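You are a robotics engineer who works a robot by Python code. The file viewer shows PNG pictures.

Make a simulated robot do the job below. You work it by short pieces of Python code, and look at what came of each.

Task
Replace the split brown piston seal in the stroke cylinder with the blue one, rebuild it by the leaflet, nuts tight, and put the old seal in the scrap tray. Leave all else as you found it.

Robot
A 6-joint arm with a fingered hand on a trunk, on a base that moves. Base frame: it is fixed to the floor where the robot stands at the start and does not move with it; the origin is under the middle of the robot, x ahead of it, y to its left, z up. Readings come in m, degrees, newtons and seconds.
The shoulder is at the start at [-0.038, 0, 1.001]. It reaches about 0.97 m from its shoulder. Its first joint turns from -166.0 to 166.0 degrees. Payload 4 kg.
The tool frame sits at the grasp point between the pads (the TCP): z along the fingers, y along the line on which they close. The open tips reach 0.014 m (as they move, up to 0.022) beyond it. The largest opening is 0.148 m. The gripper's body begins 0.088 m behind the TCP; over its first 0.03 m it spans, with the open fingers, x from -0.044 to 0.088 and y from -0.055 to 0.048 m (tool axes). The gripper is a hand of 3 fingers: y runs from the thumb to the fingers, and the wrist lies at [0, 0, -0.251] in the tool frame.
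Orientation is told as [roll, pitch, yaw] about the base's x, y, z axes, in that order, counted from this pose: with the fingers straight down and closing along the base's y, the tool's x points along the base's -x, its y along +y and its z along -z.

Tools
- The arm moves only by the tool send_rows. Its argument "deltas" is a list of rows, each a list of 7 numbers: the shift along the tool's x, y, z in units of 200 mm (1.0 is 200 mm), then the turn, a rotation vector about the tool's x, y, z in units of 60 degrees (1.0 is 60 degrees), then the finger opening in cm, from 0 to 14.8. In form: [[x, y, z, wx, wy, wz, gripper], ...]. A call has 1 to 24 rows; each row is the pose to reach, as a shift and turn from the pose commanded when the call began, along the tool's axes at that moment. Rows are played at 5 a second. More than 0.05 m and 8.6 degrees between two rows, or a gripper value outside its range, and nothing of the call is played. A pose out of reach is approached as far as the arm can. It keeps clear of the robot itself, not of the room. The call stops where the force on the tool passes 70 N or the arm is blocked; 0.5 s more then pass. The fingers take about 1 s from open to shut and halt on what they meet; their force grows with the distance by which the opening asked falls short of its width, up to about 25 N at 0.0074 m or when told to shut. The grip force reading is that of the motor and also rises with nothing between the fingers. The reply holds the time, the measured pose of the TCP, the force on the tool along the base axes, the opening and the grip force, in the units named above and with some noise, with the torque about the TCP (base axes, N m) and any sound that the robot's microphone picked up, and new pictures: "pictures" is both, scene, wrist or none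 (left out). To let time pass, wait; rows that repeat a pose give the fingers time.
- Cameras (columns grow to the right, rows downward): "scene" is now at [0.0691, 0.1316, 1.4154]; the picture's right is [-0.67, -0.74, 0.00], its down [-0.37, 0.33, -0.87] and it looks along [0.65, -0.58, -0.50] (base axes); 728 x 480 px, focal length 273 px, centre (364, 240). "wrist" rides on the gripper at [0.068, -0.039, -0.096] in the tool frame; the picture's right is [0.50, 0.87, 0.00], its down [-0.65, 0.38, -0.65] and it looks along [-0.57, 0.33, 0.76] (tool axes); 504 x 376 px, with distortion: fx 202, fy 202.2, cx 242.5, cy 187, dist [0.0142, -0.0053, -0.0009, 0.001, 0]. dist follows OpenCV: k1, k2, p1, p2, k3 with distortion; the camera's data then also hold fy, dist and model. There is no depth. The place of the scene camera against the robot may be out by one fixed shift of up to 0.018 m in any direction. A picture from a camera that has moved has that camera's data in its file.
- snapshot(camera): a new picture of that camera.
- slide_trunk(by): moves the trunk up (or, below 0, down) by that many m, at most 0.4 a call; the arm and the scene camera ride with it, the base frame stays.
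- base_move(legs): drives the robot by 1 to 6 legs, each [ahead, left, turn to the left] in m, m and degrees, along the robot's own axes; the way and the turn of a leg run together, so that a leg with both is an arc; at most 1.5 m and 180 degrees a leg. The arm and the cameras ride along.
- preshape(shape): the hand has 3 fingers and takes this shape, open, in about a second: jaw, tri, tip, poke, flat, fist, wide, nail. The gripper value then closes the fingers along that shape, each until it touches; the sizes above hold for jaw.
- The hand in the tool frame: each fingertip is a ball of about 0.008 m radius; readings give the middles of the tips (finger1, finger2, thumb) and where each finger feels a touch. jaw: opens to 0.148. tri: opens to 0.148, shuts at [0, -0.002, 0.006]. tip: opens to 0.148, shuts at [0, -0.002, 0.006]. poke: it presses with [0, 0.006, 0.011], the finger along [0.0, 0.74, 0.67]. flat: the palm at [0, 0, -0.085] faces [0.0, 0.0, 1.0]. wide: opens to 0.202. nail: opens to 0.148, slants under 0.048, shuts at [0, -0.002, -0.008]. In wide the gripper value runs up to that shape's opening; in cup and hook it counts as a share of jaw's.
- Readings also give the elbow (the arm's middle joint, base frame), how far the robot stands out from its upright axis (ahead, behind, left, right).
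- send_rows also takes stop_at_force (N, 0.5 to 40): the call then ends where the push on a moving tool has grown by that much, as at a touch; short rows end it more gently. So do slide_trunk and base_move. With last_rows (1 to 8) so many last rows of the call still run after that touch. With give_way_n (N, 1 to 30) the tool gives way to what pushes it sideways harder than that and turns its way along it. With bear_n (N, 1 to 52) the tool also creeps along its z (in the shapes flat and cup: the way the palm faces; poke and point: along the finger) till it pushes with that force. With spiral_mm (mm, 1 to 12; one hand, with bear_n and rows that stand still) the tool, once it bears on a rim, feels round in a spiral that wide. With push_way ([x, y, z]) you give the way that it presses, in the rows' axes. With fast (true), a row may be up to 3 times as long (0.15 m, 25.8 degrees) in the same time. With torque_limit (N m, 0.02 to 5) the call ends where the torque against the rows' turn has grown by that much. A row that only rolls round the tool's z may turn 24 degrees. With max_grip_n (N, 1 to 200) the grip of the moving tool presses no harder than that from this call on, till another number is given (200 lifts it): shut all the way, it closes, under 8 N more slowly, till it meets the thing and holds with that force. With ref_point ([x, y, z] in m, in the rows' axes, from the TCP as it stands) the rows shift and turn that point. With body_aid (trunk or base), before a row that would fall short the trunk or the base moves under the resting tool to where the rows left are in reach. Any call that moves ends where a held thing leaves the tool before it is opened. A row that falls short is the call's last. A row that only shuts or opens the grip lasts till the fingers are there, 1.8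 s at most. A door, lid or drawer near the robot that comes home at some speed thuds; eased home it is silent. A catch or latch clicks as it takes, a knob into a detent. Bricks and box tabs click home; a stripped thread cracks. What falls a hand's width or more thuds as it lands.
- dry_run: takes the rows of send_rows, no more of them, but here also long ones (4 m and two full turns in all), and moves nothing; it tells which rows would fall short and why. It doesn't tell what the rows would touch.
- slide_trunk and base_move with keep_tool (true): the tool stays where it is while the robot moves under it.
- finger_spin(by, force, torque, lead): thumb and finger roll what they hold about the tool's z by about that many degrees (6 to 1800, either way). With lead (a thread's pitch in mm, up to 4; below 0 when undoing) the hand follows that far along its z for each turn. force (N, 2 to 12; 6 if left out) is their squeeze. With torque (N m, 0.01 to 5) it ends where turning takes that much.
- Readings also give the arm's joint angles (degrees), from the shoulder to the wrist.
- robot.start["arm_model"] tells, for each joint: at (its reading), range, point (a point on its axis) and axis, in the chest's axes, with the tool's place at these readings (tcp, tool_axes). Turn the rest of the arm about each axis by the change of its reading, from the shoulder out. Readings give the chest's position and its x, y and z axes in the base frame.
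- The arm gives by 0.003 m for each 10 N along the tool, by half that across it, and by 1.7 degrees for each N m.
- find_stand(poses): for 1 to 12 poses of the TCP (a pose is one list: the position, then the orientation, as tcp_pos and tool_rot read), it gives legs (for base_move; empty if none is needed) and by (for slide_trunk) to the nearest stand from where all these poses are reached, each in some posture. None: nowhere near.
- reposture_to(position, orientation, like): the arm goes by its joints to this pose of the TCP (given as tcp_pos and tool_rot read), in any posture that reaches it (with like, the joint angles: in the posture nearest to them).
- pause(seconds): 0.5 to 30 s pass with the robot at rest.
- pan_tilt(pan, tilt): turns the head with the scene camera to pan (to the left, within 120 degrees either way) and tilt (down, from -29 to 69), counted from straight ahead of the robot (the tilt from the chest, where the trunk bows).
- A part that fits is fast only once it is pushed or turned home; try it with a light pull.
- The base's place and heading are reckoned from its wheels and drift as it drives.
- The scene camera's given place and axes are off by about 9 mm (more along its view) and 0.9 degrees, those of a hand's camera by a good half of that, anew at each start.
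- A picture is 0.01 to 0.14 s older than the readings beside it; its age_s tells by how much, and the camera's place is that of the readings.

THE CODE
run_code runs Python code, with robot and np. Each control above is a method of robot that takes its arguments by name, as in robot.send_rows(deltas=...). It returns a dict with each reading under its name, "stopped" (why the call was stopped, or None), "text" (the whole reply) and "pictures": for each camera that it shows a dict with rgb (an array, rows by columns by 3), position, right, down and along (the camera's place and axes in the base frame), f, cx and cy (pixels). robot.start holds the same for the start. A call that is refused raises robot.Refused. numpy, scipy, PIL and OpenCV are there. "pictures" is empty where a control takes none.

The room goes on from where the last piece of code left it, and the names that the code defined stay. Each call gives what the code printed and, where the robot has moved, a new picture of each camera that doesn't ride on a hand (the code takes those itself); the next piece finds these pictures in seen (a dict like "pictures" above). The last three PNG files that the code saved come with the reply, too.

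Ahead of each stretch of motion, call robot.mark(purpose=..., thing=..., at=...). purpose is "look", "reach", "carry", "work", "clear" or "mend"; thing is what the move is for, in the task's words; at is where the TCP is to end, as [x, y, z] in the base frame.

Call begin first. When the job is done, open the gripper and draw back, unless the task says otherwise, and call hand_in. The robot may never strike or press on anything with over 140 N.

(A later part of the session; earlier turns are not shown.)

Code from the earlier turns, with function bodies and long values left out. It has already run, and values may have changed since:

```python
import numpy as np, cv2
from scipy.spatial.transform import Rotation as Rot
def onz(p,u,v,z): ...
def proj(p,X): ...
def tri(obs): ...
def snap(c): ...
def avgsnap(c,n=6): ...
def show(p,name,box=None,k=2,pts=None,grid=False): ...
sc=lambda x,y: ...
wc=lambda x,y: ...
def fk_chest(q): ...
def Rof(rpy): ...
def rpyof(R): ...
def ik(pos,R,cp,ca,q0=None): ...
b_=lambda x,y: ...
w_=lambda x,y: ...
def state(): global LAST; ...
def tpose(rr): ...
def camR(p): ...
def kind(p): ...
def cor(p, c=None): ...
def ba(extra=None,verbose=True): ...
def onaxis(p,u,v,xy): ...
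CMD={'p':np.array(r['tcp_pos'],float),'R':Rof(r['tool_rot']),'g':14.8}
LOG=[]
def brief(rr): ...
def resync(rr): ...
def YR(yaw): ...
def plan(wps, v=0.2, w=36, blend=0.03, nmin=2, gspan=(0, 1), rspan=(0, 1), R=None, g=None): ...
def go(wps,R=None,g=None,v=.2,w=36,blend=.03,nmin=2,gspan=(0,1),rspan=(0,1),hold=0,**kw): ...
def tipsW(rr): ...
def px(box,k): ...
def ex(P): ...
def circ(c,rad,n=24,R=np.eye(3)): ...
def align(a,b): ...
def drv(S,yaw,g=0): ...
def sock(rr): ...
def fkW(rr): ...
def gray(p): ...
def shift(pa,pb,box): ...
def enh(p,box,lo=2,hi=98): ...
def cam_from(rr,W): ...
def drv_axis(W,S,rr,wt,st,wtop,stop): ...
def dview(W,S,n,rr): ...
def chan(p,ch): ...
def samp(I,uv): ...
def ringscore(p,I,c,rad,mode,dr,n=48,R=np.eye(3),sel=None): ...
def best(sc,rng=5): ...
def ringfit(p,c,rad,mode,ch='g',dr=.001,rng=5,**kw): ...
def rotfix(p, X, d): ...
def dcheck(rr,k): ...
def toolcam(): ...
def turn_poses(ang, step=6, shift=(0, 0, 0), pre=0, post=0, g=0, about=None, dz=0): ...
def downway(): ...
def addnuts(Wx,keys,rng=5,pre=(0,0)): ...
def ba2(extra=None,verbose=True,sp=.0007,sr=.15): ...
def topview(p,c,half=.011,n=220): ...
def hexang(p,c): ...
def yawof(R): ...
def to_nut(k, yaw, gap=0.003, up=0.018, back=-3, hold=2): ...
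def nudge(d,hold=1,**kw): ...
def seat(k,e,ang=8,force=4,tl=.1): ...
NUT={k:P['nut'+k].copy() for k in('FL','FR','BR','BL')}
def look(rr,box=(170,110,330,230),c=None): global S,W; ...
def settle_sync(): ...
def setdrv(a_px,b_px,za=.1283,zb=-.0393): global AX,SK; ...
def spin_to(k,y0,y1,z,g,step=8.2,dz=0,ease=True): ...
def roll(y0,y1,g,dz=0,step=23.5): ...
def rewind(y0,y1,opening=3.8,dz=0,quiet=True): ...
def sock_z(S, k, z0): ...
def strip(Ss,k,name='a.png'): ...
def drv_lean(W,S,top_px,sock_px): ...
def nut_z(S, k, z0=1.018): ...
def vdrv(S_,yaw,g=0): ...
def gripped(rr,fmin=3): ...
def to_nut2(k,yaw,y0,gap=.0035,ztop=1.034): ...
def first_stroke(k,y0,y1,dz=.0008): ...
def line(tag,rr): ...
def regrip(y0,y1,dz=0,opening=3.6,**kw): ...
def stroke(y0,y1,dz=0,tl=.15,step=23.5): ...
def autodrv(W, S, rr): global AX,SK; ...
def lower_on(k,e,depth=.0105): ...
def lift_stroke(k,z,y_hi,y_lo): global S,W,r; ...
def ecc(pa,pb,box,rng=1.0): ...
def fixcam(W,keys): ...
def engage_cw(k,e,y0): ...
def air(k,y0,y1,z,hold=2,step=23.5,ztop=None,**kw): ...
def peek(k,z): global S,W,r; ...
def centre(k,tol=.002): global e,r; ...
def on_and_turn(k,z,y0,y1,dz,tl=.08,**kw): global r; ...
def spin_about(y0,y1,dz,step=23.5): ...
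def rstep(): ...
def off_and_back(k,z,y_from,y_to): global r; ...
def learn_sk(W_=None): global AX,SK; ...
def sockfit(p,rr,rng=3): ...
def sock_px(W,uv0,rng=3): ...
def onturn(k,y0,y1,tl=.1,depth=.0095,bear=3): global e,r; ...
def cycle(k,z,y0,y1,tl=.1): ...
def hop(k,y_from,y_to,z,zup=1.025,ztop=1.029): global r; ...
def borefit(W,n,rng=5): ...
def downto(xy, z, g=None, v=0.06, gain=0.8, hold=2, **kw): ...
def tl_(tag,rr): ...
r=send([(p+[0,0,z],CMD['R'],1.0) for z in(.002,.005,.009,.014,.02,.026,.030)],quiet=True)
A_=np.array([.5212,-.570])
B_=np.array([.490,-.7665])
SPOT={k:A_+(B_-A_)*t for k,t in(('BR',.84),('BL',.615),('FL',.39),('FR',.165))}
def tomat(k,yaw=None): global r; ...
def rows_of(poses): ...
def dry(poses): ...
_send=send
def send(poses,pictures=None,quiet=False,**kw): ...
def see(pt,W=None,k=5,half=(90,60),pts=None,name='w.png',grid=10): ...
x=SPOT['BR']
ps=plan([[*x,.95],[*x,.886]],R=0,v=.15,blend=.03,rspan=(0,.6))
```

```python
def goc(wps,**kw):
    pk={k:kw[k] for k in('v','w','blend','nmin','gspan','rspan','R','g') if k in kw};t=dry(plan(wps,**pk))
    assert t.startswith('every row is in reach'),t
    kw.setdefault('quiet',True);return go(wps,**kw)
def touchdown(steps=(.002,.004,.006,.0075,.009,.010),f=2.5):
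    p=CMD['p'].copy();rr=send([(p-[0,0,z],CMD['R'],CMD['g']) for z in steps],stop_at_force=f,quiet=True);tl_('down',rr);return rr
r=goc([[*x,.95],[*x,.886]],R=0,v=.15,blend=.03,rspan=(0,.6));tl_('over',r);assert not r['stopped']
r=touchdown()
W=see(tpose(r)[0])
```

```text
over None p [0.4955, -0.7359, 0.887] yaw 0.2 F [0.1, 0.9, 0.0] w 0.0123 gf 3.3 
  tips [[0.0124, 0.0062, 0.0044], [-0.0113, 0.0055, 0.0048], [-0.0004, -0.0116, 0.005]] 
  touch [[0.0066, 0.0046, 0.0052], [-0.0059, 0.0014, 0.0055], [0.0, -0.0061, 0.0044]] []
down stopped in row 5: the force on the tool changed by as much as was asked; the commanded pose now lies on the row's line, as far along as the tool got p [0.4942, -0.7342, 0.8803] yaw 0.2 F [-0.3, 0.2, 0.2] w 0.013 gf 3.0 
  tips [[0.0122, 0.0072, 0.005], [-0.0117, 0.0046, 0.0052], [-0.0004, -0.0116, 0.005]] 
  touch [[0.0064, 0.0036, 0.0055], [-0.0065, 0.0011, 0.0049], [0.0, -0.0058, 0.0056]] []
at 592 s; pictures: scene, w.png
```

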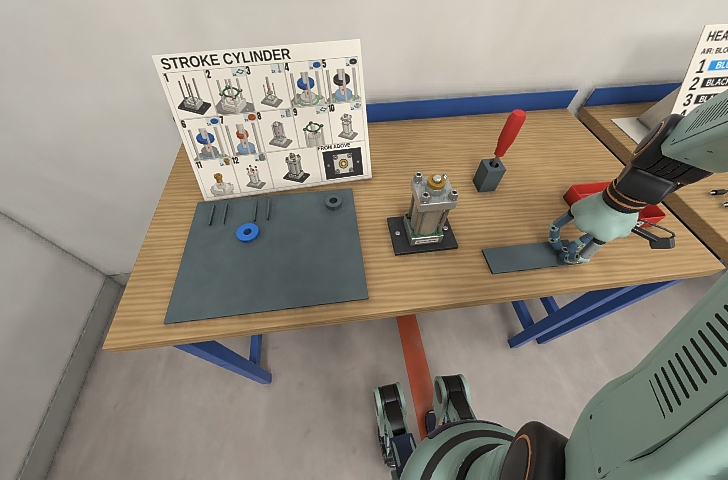

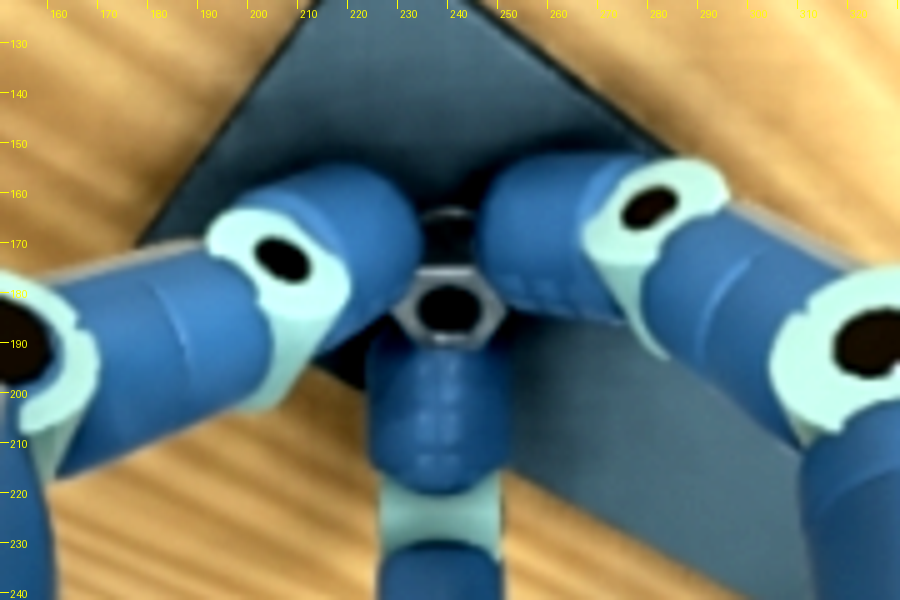

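```python
YAWN={'BR':36.4,'BL':6.4,'FL':-23.6,'FR':-53.6}
PUT={}
def release_nut(k):
    global r
    robot.mark(purpose='clear',thing=k+' nut',at=[*SPOT[k],.9])
    p=CMD['p'].copy();r=send([(p,CMD['R'],1.6),(p+[0,0,.0007],CMD['R'],2.6),(p+[0,0,.002],CMD['R'],2.6),(p+[0,0,.012],CMD['R'],2.6),(p+[0,0,.03],CMD['R'],2.6)],quiet=True)
    PUT[k]=avgsnap('wrist',4)
def hover_nut(k):
    global r,W,x
    n=NUT[k];robot.mark(purpose='reach',thing=k+' nut',at=[n[0],n[1],1.019]);p=CMD['p'].copy()
    r=goc([[p[0],p[1],.96],[.545,max(p[1],-.63),1.07],[n[0],n[1],1.07],[n[0],n[1],1.040]],R=YAWN[k],v=.25,blend=[.04,.05,.02],hold=1);tl_('hover',r)
    W=see(n,pts=sum([circ(NUT[j],.0036,12) for j in NUT],[]));x,s=borefit(W,n);print(x,s,'tcp-nut',tpose(r)[0]-x)
release_nut('BR');see([*SPOT['BR'],.87],PUT['BR'],name='a.png')
hover_nut('BL')
```

```text
hover None p [0.6557, -0.4419, 1.0402] yaw 6.6 F [0.3, 0.6, 1.0] w 0.0264 gf 0.1 
  tips [[0.0177, 0.0107, 0.0056], [-0.0183, 0.0095, 0.0055], [0.0003, -0.0201, 0.006]] 
  touch None []
[ 0.6587 -0.442   1.0185] 5.351383352793808 tcp-nut [-0.003   0.0001  0.0217]
at 597 s; pictures: scene, a.png, w.png
```

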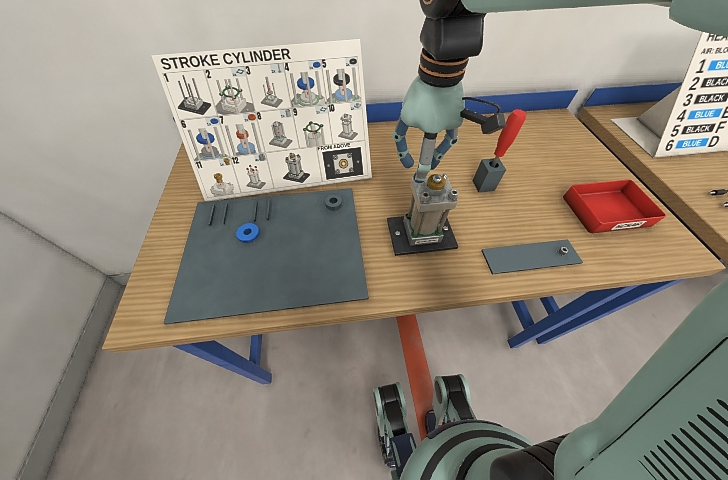

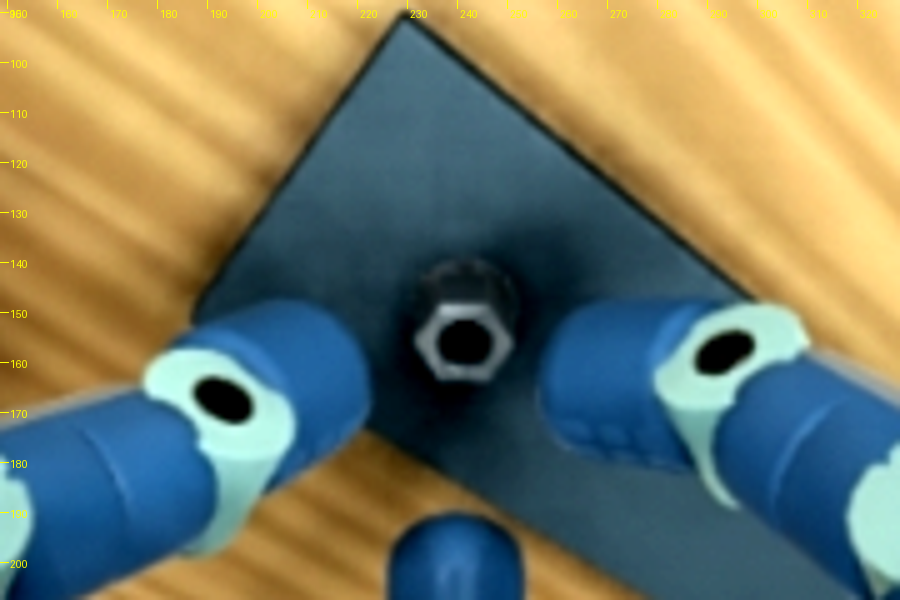

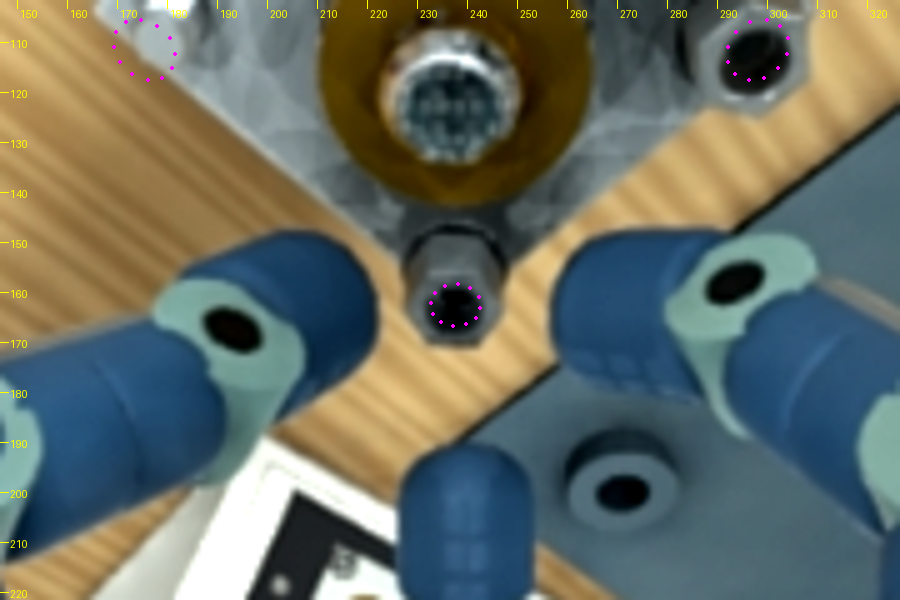

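```python
def pick_nut(k,z=1.0193):
    global r,W,x
    n=NUT[k];r=downto(x[:2],z,gain=.6,hold=1,v=.07);W=avgsnap('wrist',6);x,s=borefit(W,n);e=tpose(r)[0]-x;print('tcp-nut',e,s)
    assert np.hypot(*e[:2])<.0045 and not r['stopped']
    p=CMD['p']-np.r_[e[:2]*.55,0]
    r=send([(p,CMD['R'],2.2),(p,CMD['R'],1.6)]+[(p,CMD['R'],1.0)]*2,max_grip_n=5,quiet=True);tl_('close',r);see(n,name='a.png')
    assert r.get('touch') and all(t is not None for t in r['touch']) and r['finger_force']>2
    robot.mark(purpose='carry',thing=k+' nut, to the small mat',at=[*SPOT[k],0.88])
    r=send([(p+[0,0,z],CMD['R'],1.0) for z in(.002,.005,.009,.015,.023,.032,.038)],quiet=True);tl_('lift',r)
    W=see(tpose(r)[0],pts=circ(n,.0036,12))
pick_nut('BL')
```

```text
tcp-nut [-0.0003 -0.0005  0.0012] 6.430678051173067
close None p [0.6578, -0.442, 1.0199] yaw 6.7 F [-0.62, 0.19, 0.25] w 0.0136 gf 3.8 
  tips [[0.0113, 0.0072, 0.0048], [-0.01, 0.006, 0.006], [-0.0004, -0.0138, 0.0049]] 
  touch [[0.0072, 0.0039, 0.0053], [-0.005, 0.003, 0.0055], [0.0002, -0.0067, 0.0048]] []
lift None p [0.6599, -0.44, 1.0605] yaw 6.5 F [0.2, 0.0, 0.6] w 0.0132 gf 3.7 
  tips [[0.0108, 0.0063, 0.0048], [-0.0102, 0.005, 0.0045], [-0.0004, -0.0138, 0.0049]] 
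  touch [[0.0051, 0.0031, 0.0049], [-0.0038, 0.0015, 0.0047], [0.0003, -0.0079, 0.0046]] []
at 602 s; pictures: scene, a.png, w.png
```

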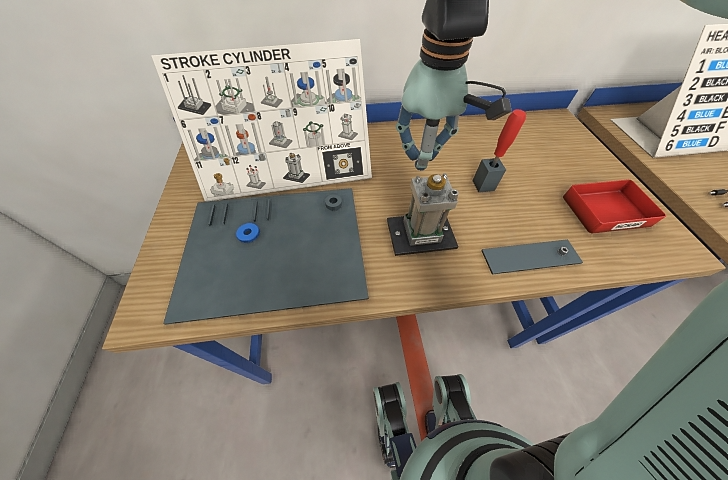

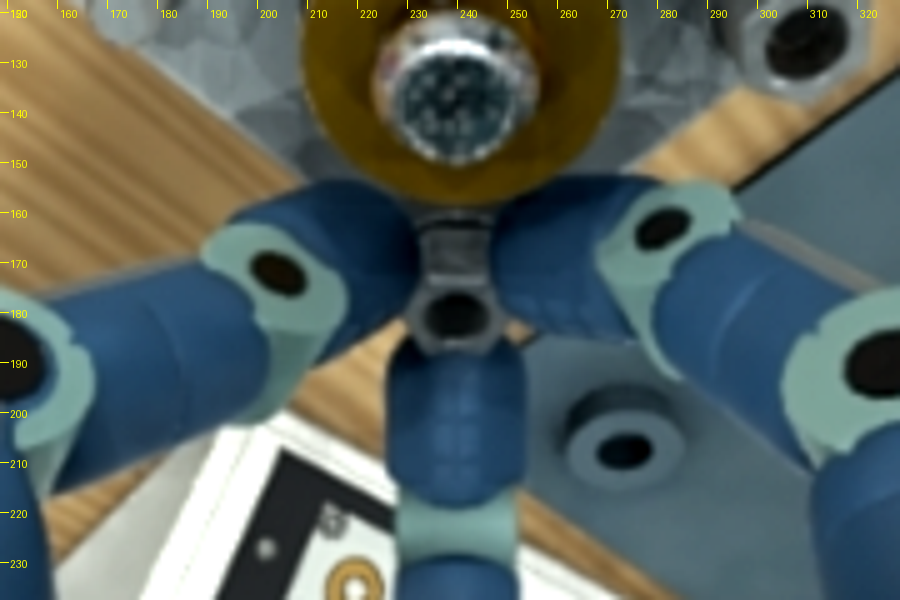

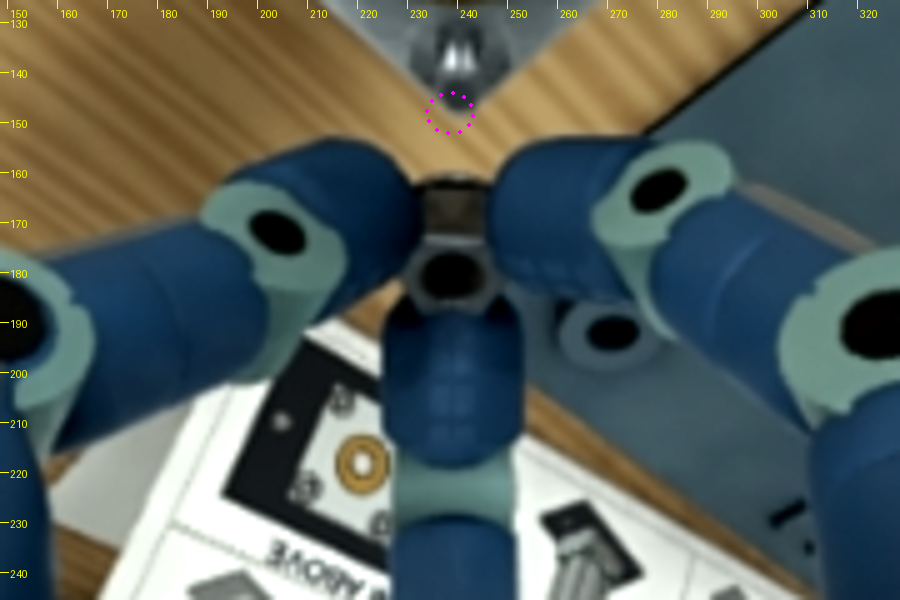

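```python
def tomat(k,yaw=-39):
    global r
    x=SPOT[k];p=CMD['p'].copy()
    r=goc([[.555,max(x[1],-.60),1.065],[*x,.97],[*x,.885]],R=yaw,v=.25,blend=[.05,.05],rspan=(.05,.7));tl_('over',r);assert not r['stopped'] and r['finger_force']>1.5
    r=touchdown((.002,.0035,.005,.0065,.008))
tomat('BL');see(tpose(r)[0],name='b.png');release_nut('BL');see([*SPOT['BL'],.87],PUT['BL'],name='a.png')
hover_nut('FL')
```

```text
over None p [0.5011, -0.6904, 0.8875] yaw -38.6 F [-0.8, -0.3, 0.7] w 0.0126 gf 3.6 
  tips [[0.0116, 0.0072, 0.0062], [-0.0102, 0.005, 0.0045], [-0.0003, -0.0135, 0.006]] 
  touch [[0.0054, 0.0036, 0.0055], [-0.0044, 0.0017, 0.005], [0.0003, -0.0077, 0.0053]] []
down stopped in row 5: the force on the tool changed by as much as was asked; the commanded pose now lies on the row's line, as far along as the tool got p [0.501, -0.6905, 0.88] yaw -38.6 F [-0.1, -0.1, 1.0] w 0.0126 gf 4.3 
  tips [[0.0116, 0.0072, 0.0062], [-0.0102, 0.005, 0.0045], [-0.0003, -0.0135, 0.006]] 
  touch [[0.0055, 0.0032, 0.0049], [-0.0042, 0.0019, 0.0049], [-0.0003, -0.0079, 0.007]] []
hover None p [0.6059, -0.4317, 1.0407] yaw -23.4 F [-0.4, -0.3, 0.4] w 0.0259 gf 0.1 
  tips [[0.0176, 0.0104, 0.0057], [-0.0183, 0.0103, 0.006], [-0.0005, -0.0208, 0.0059]] 
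  touch None []
[ 0.6062 -0.4345  1.0188] 6.068082768808502 tcp-nut [-0.0003  0.0028  0.0219]
at 611 s; pictures: scene, b.png, a.png, w.png
```

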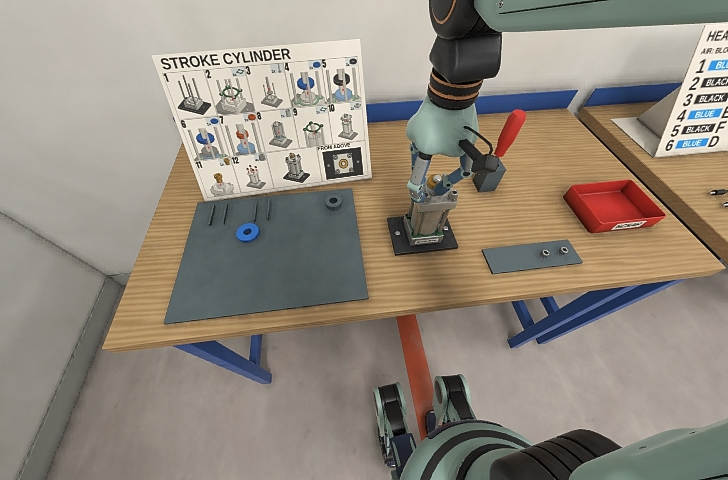

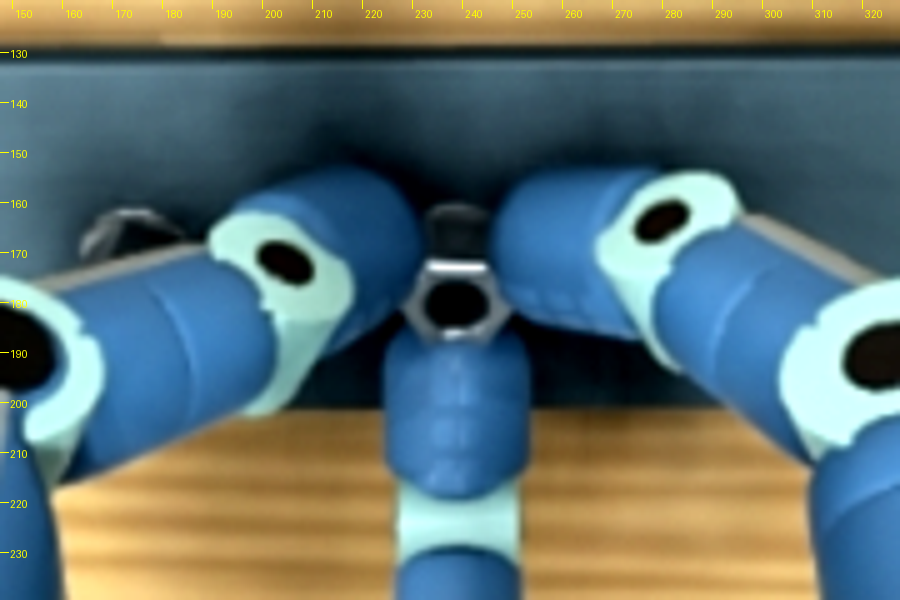

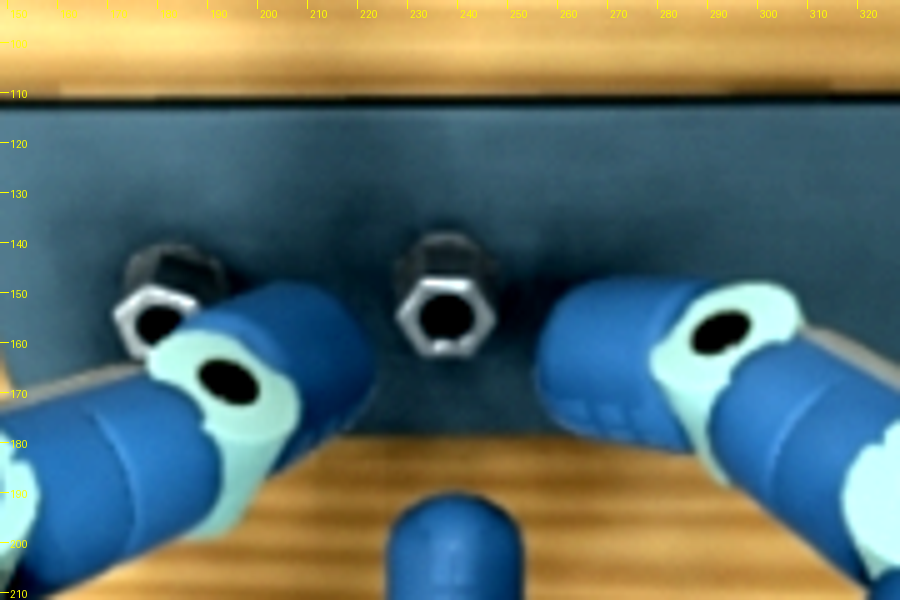

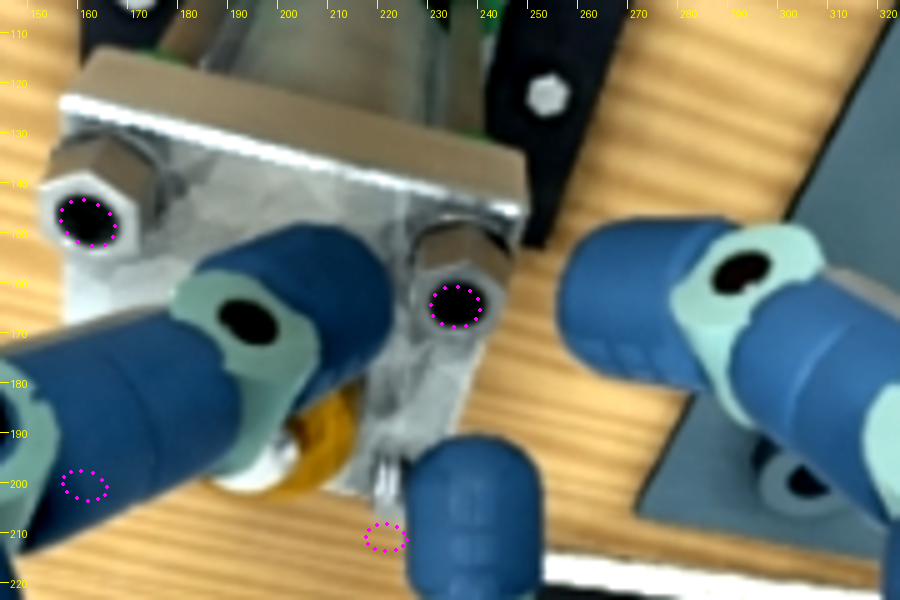

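```python
pick_nut('FL')
assert r['finger_force']>2 and r.get('touch')
tomat('FL');release_nut('FL');see([*SPOT['FL'],.87],PUT['FL'],name='b.png')
hover_nut('FR')
```

```text
tcp-nut [-0.0001 -0.0002 -0.0008] 6.3304592619124165
close None p [0.6053, -0.4335, 1.0179] yaw -23.4 F [0.9, 0.6, 0.19] w 0.0164 gf 4.6 
  tips [[0.0111, 0.0067, 0.0041], [-0.0113, 0.0065, 0.0029], [0.0, -0.0138, 0.0057]] 
  touch [[0.0054, 0.0034, 0.0043], [-0.0051, 0.0031, 0.0051], [-0.0007, -0.0067, 0.0047]] []
lift None p [0.6073, -0.4355, 1.0569] yaw -23.4 F [-0.3, 0.4, 0.0] w 0.0165 gf 4.6 
  tips [[0.0111, 0.0067, 0.0041], [-0.0113, 0.0065, 0.0029], [0.0, -0.0138, 0.0057]] 
  touch [[0.0049, 0.0039, 0.0043], [-0.0044, 0.0029, 0.0034], [-0.0006, -0.0068, 0.0049]] []
over None p [0.5102, -0.6449, 0.8845] yaw -38.7 F [-0.5, -0.2, -0.4] w 0.0164 gf 4.7 
  tips [[0.0111, 0.0067, 0.0041], [-0.0113, 0.0065, 0.0029], [0.0, -0.0138, 0.0057]] 
  touch [[0.0048, 0.0035, 0.0043], [-0.0045, 0.0031, 0.0036], [-0.0003, -0.0076, 0.0044]] []
down stopped in row 5: the force on the tool changed by as much as was asked; the commanded pose now lies on the row's line, as far along as the tool got p [0.5099, -0.646, 0.8797] yaw -38.7 F [-1.1, -0.1, 1.8] w 0.0164 gf 4.5 
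  tips [[0.0111, 0.0067, 0.0041], [-0.0111, 0.007, 0.0045], [0.0004, -0.0127, 0.0052]] 
  touch [[0.0057, 0.0039, 0.0038], [-0.0052, 0.0023, 0.0039], [0.0005, -0.0099, 0.0066]] []
hover None p [0.5969, -0.4862, 1.041] yaw -53.6 F [0.6, -0.4, 0.5] w 0.0257 gf 0.1 
  tips [[0.0175, 0.0101, 0.0059], [-0.0165, 0.01, 0.0052], [0.0002, -0.021, 0.0061]] 
  touch None []
[ 0.599  -0.4854  1.018 ] 5.666359640401626 tcp-nut [-0.0021 -0.0008  0.023 ]
at 624 s; pictures: scene, a.png, b.png, w.png
```

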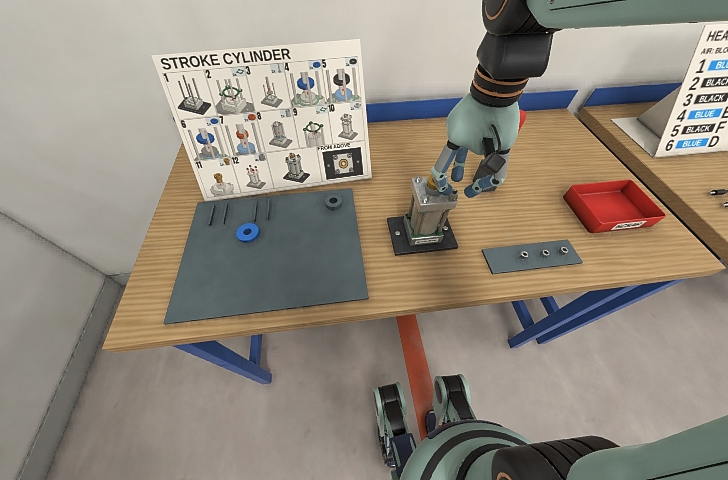

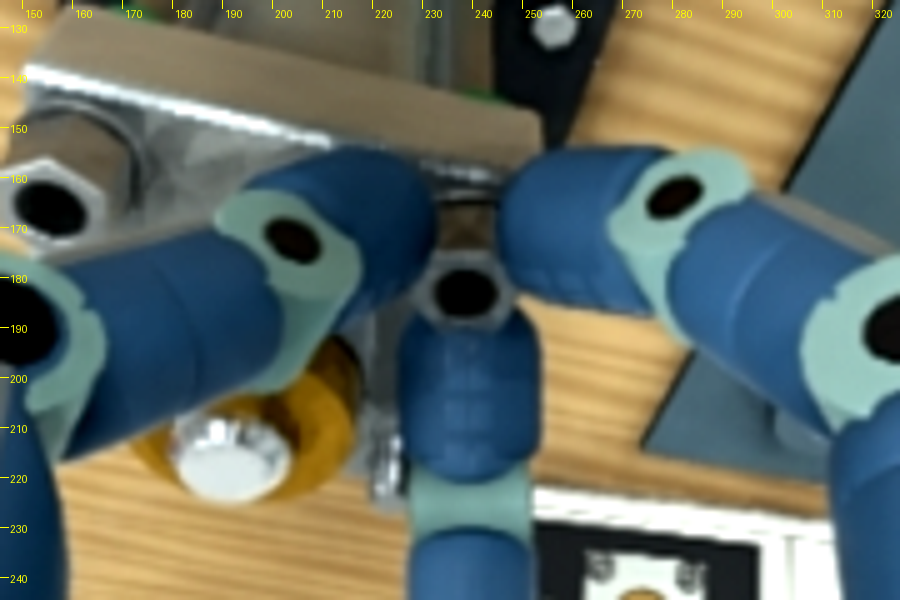

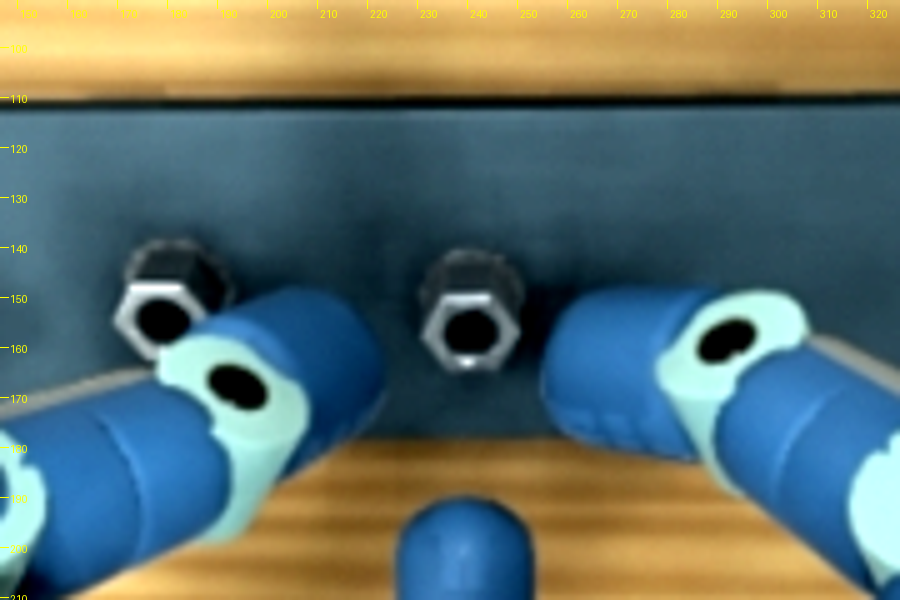

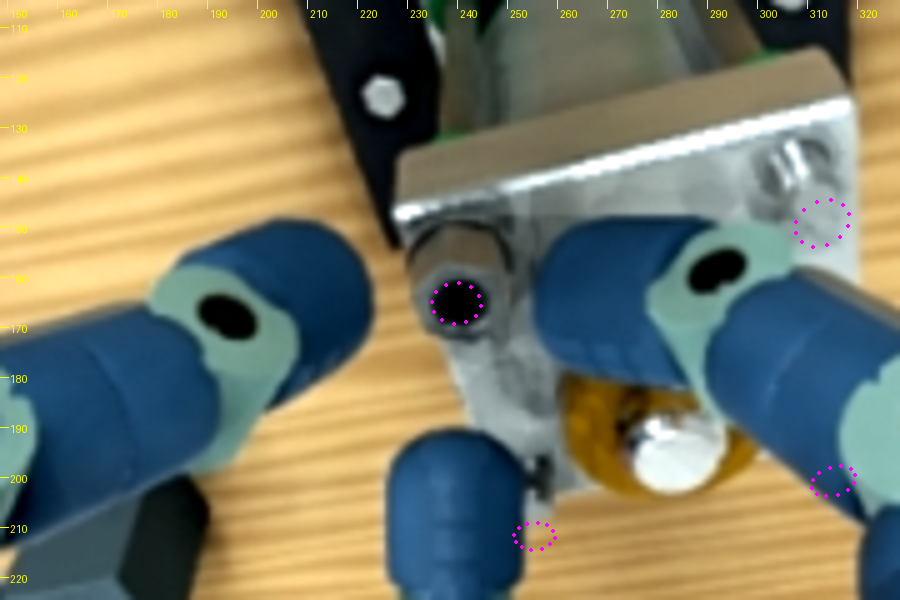

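```python
pick_nut('FR')
```

```text
tcp-nut [-0.0007 -0.0005  0.0014] 6.384584035527555
close None p [0.5992, -0.485, 1.0188] yaw -53.6 F [-0.44, -0.29, -0.39] w 0.0192 gf 4.6 
  tips [[0.0112, 0.0062, 0.0042], [-0.0112, 0.0054, 0.0039], [-0.0003, -0.0141, 0.0037]] 
  touch [[0.0061, 0.0024, 0.0037], [-0.0047, 0.0029, 0.0028], [-0.0008, -0.0077, 0.0038]] []
lift None p [0.6, -0.4835, 1.0588] yaw -53.6 F [-0.2, -0.8, 0.0] w 0.0148 gf 4.5 
  tips [[0.0106, 0.0058, 0.0047], [-0.0112, 0.0054, 0.0039], [0.0002, -0.0147, 0.0044]] 
  touch [[0.0066, 0.0032, 0.0051], [-0.0052, 0.0028, 0.0042], [0.0, -0.0072, 0.0059]] []
at 628 s; pictures: scene, a.png, w.png
```

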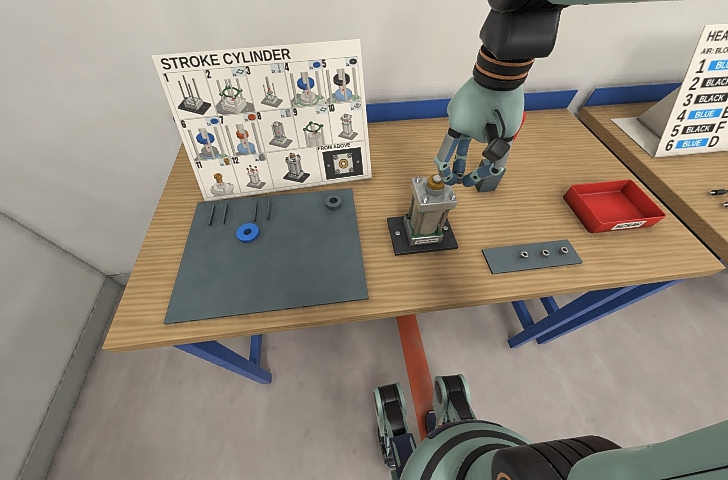

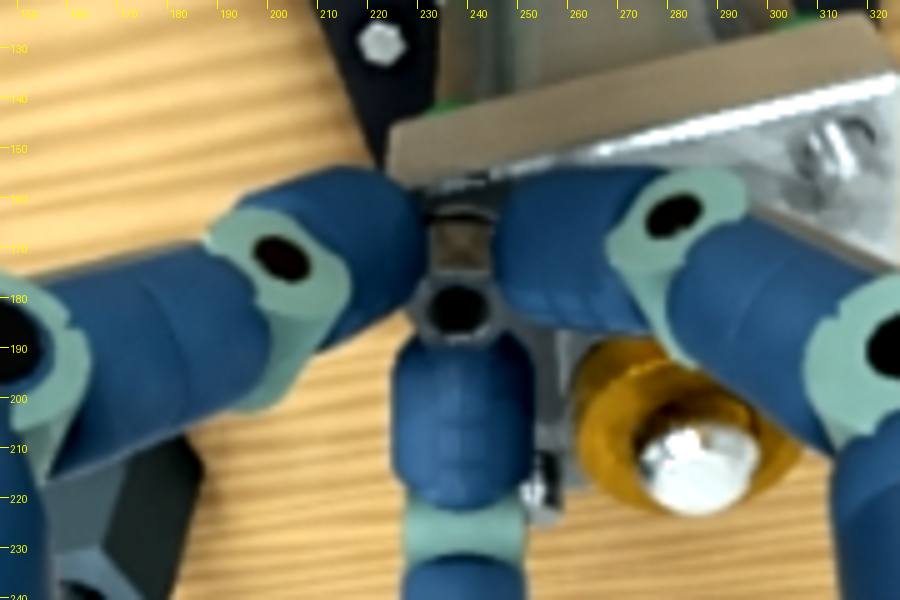

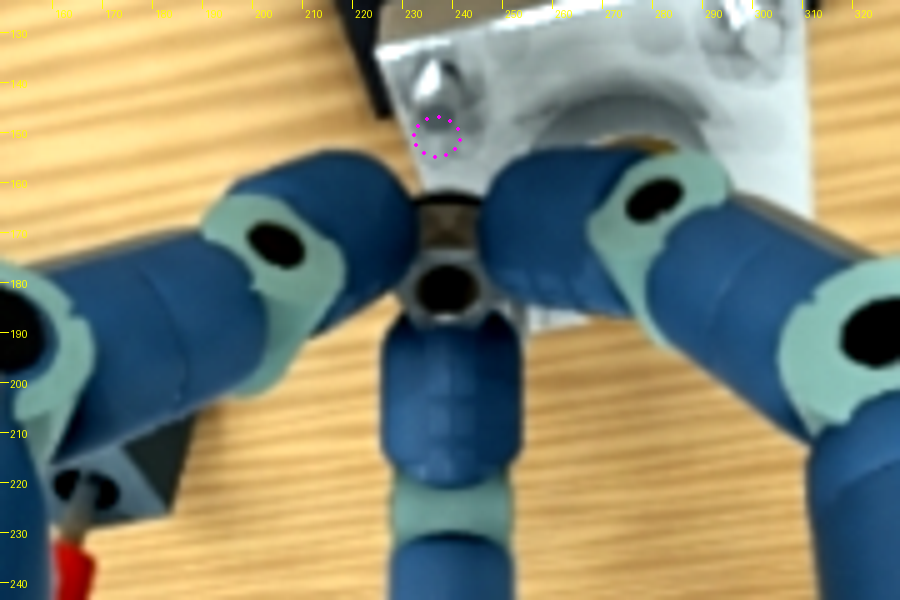

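```python
tomat('FR');release_nut('FR')
show(PUT['FR'],'w.png',(0,0,504,376),2,grid=50)
S=avgsnap('scene',16)
show(enh(S,(150,35,380,205)),'a.png',(150,35,380,205),5,grid=1000)
show(enh(S,(190,180,370,260)),'b.png',(190,180,370,260),6,grid=10)
```

```text
over None p [0.5142, -0.6025, 0.886] yaw -39.0 F [0.0, 0.3, -0.7] w 0.0143 gf 4.2 
  tips [[0.0106, 0.0058, 0.0047], [-0.0112, 0.0054, 0.0039], [0.0001, -0.0124, 0.0055]] 
  touch [[0.0069, 0.0035, 0.0049], [-0.0046, 0.0032, 0.0044], [-0.0009, -0.0076, 0.0054]] []
down stopped in row 5: the force on the tool changed by as much as was asked; the commanded pose now lies on the row's line, as far along as the tool got p [0.5153, -0.6029, 0.8799] yaw -39.0 F [0.1, -0.3, 1.4] w 0.0146 gf 5.2 
  tips [[0.0117, 0.007, 0.0045], [-0.0112, 0.0054, 0.0039], [0.0001, -0.0124, 0.0055]] 
  touch [[0.0055, 0.0026, 0.0046], [-0.0057, 0.0025, 0.0039], [0.0002, -0.0069, 0.0052]] []
at 633 s; pictures: scene, w.png, a.png, b.png
```

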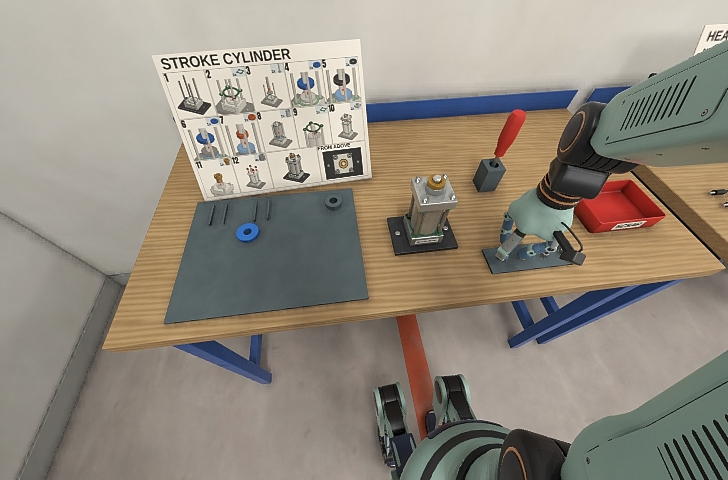

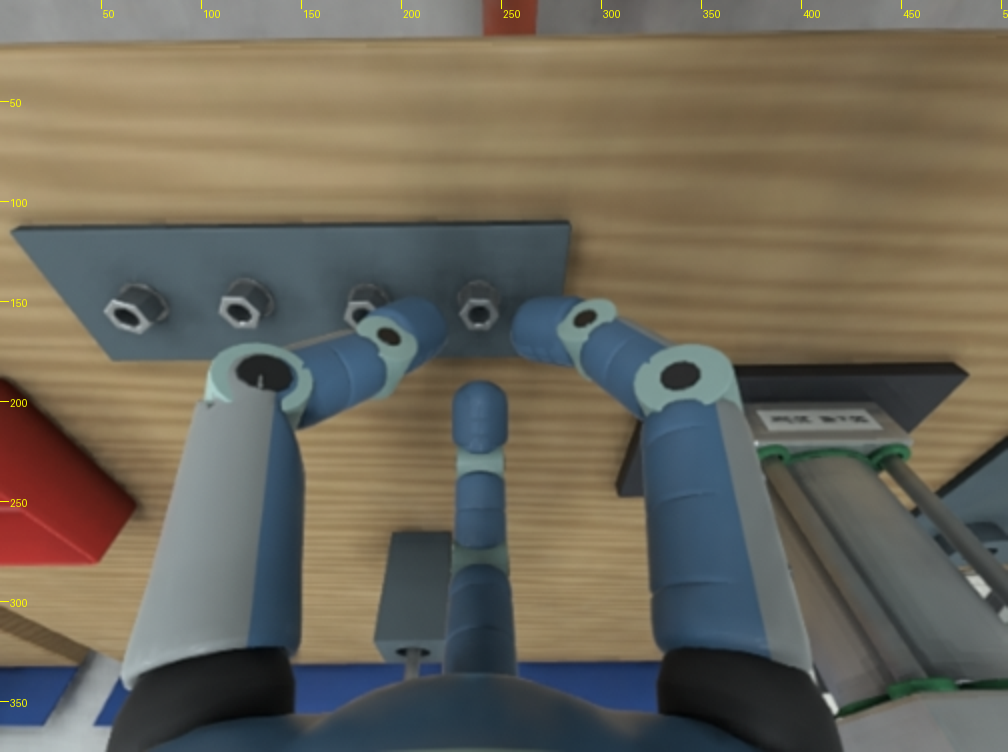

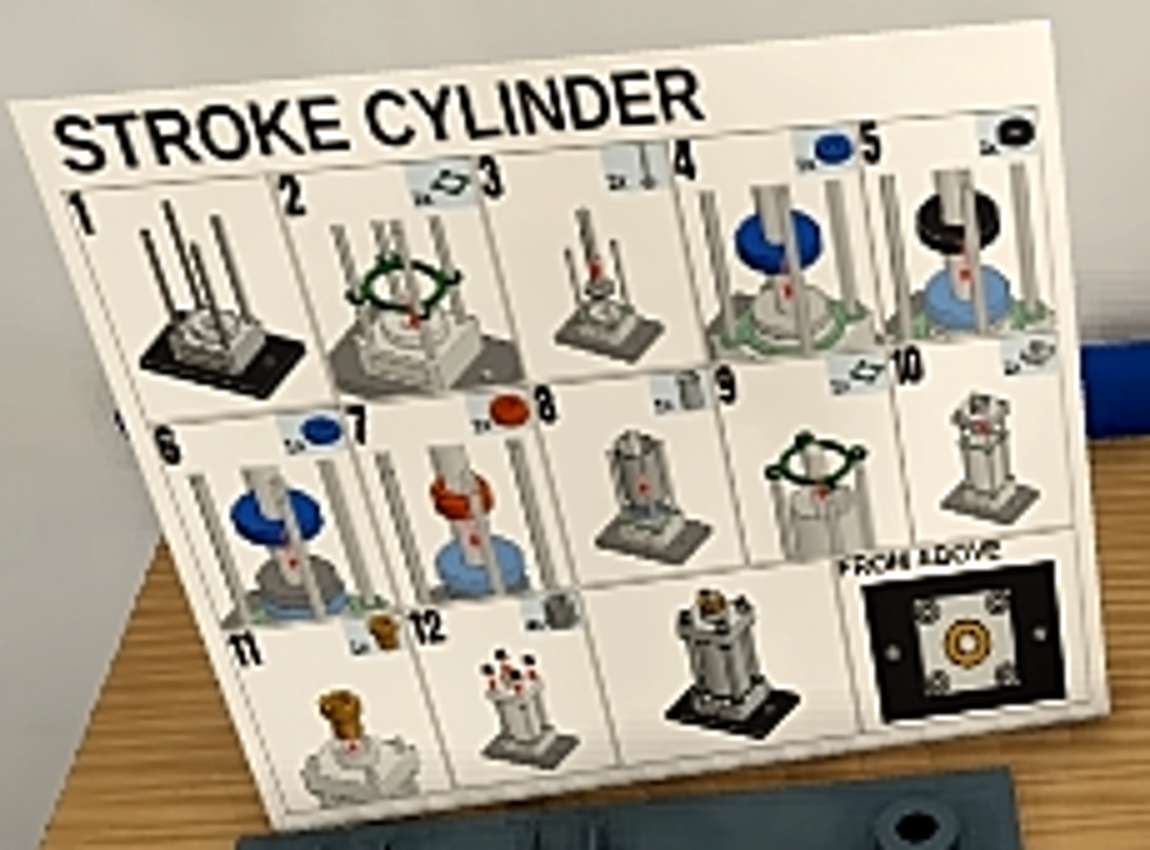

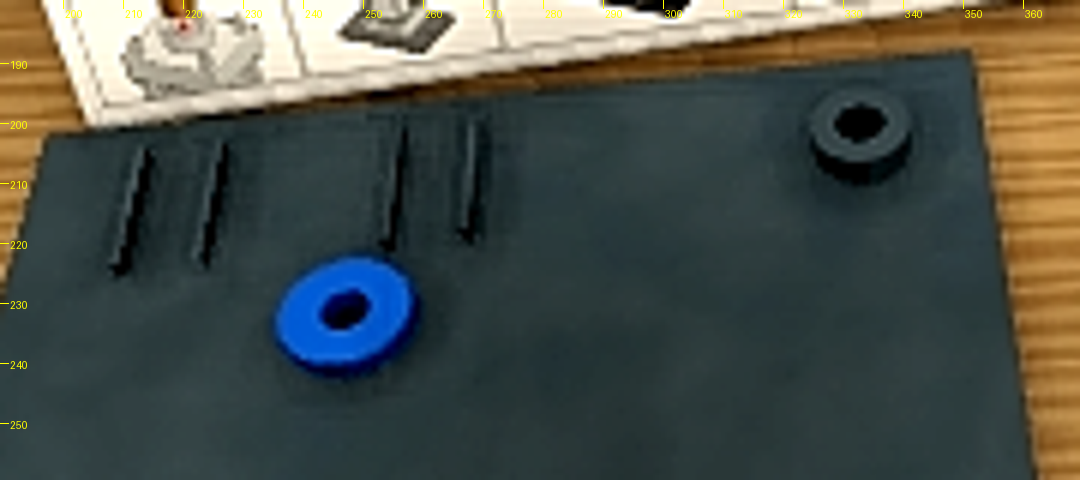

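```python
Wc=cor(PUT['FR']);MATN={}
for k in SPOT:
    c=np.array([*SPOT[k],.877]);uv,d,s=ringfit(Wc,c,.0039,'out','g',dr=.001,rng=6);MATN[k]=onz(Wc,*uv,.877);print(k,MATN[k],s)
C=np.array([.6284,-.4642])
robot.mark(purpose='reach',thing='brass bush',at=[*C,1.026]);p=CMD['p'].copy()
r=goc([[p[0],p[1],.97],[.55,-.57,1.075],[*C,1.075],[*C,1.053]],R=-38.6,g=4.8,v=.25,blend=[.04,.05,.02],hold=1);tl_('hover',r)
pts=circ([*C,1.023],.015)+circ([*C,1.014],.018)+circ([*C,1.031],.0065,12)+circ([*C,1.0005],.018)+sum([circ([*NUT[j][:2],1.012],.003,8) for j in NUT],[])
W=see([*C,1.015],pts=pts,k=7,half=(70,55));WB0=W
```

```text
BR [ 0.4947 -0.7348  0.877 ] 8.759643575136122
BL [ 0.4996 -0.6922  0.877 ] 8.506626397091125
FL [ 0.5077 -0.6475  0.877 ] 5.44496782302091
FR [ 0.5149 -0.6033  0.877 ] 6.513920767989447
hover None p [0.6259, -0.463, 1.0533] yaw -38.6 F [0.1, 0.0, -0.3] w 0.0479 gf 0.0 
  tips [[0.0272, 0.016, 0.0063], [-0.0266, 0.016, 0.0061], [0.0006, -0.0326, 0.0061]] 
  touch None []
at 636 s; pictures: scene, w.png
```

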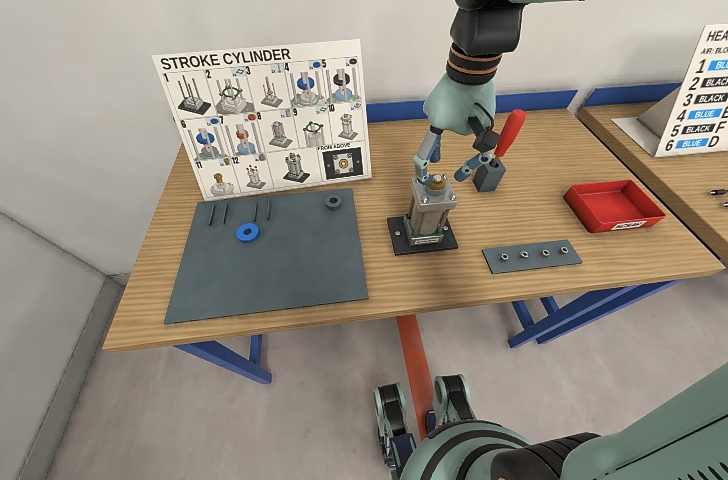

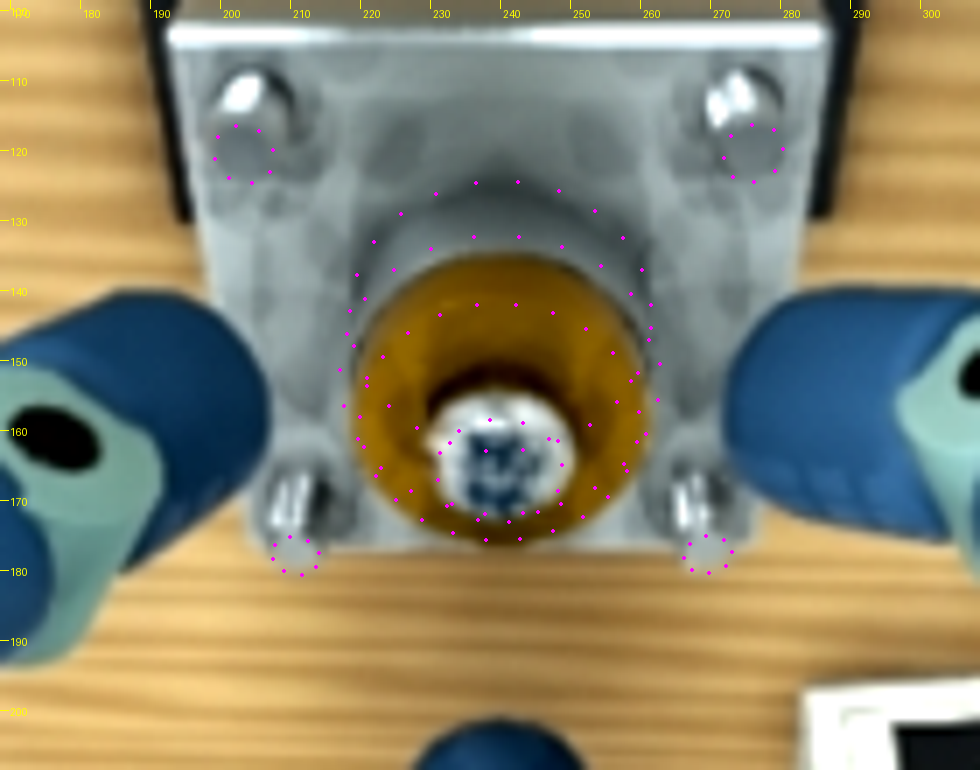

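```python
r=downto(C,1.0258,gain=.6,hold=1,v=.07);tl_('down',r);e=tpose(r)[0][:2]-C;print(e)
assert np.hypot(*e)<.004
p=CMD['p']-np.r_[e*.55,0]
r=send([(p,CMD['R'],4.0),(p,CMD['R'],3.3)]+[(p,CMD['R'],2.5)]*2,max_grip_n=7,quiet=True);tl_('close',r)
W=see([*C,1.015],pts=pts,k=7,half=(70,55));WB1=W;RB1=r
```

```text
down None p [0.6278, -0.4635, 1.0268] yaw -38.6 F [-0.8, -0.3, -0.5] w 0.0479 gf 0.3 
  tips [[0.0272, 0.016, 0.0063], [-0.0266, 0.016, 0.0061], [0.0006, -0.0326, 0.0061]] 
  touch None []
[-0.0006  0.0007]
close None p [0.6293, -0.4629, 1.0285] yaw -38.6 F [-0.42, 0.87, 5.84] w 0.0298 gf 7.4 
  tips [[0.0141, 0.0104, 0.0034], [-0.0147, 0.01, 0.0031], [-0.0001, -0.0205, 0.0054]] 
  touch [[0.013, 0.0059, 0.0065], [-0.0118, 0.0064, 0.0071], [0.0007, -0.0167, 0.0046]] []
at 639 s; pictures: scene, w.png
```

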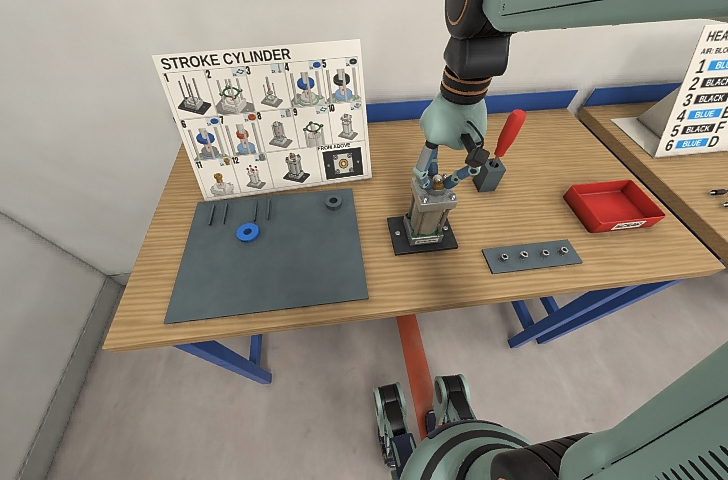

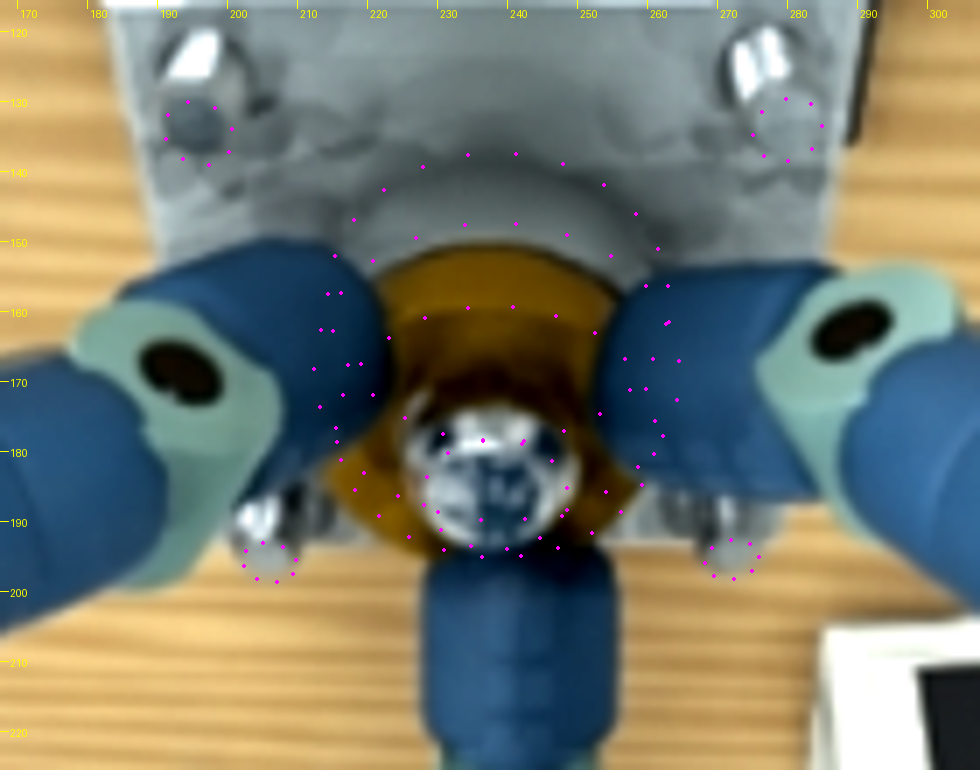

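```python
robot.mark(purpose='mend',thing='brass bush, grip too high',at=[*C,1.0225])
p=CMD['p'].copy();q=p+[-.0005,-.0007,-.0037]
r=send([(p,CMD['R'],4.2),(p,CMD['R'],4.2),(q,CMD['R'],4.2),(q,CMD['R'],4.2),(q,CMD['R'],3.5)]+[(q,CMD['R'],2.8)]*2,max_grip_n=5,quiet=True);tl_('close',r)
W=see([*C,1.015],pts=pts,k=7,half=(70,55));WB1=W;RB1=r
```

```text
close None p [0.6294, -0.4654, 1.0267] yaw -38.7 F [0.07, 0.3, 4.61] w 0.0317 gf 4.9 
  tips [[0.0169, 0.0111, 0.0042], [-0.0156, 0.0098, 0.0041], [-0.0002, -0.0217, 0.0047]] 
  touch None []
at 644 s; pictures: scene, w.png
```

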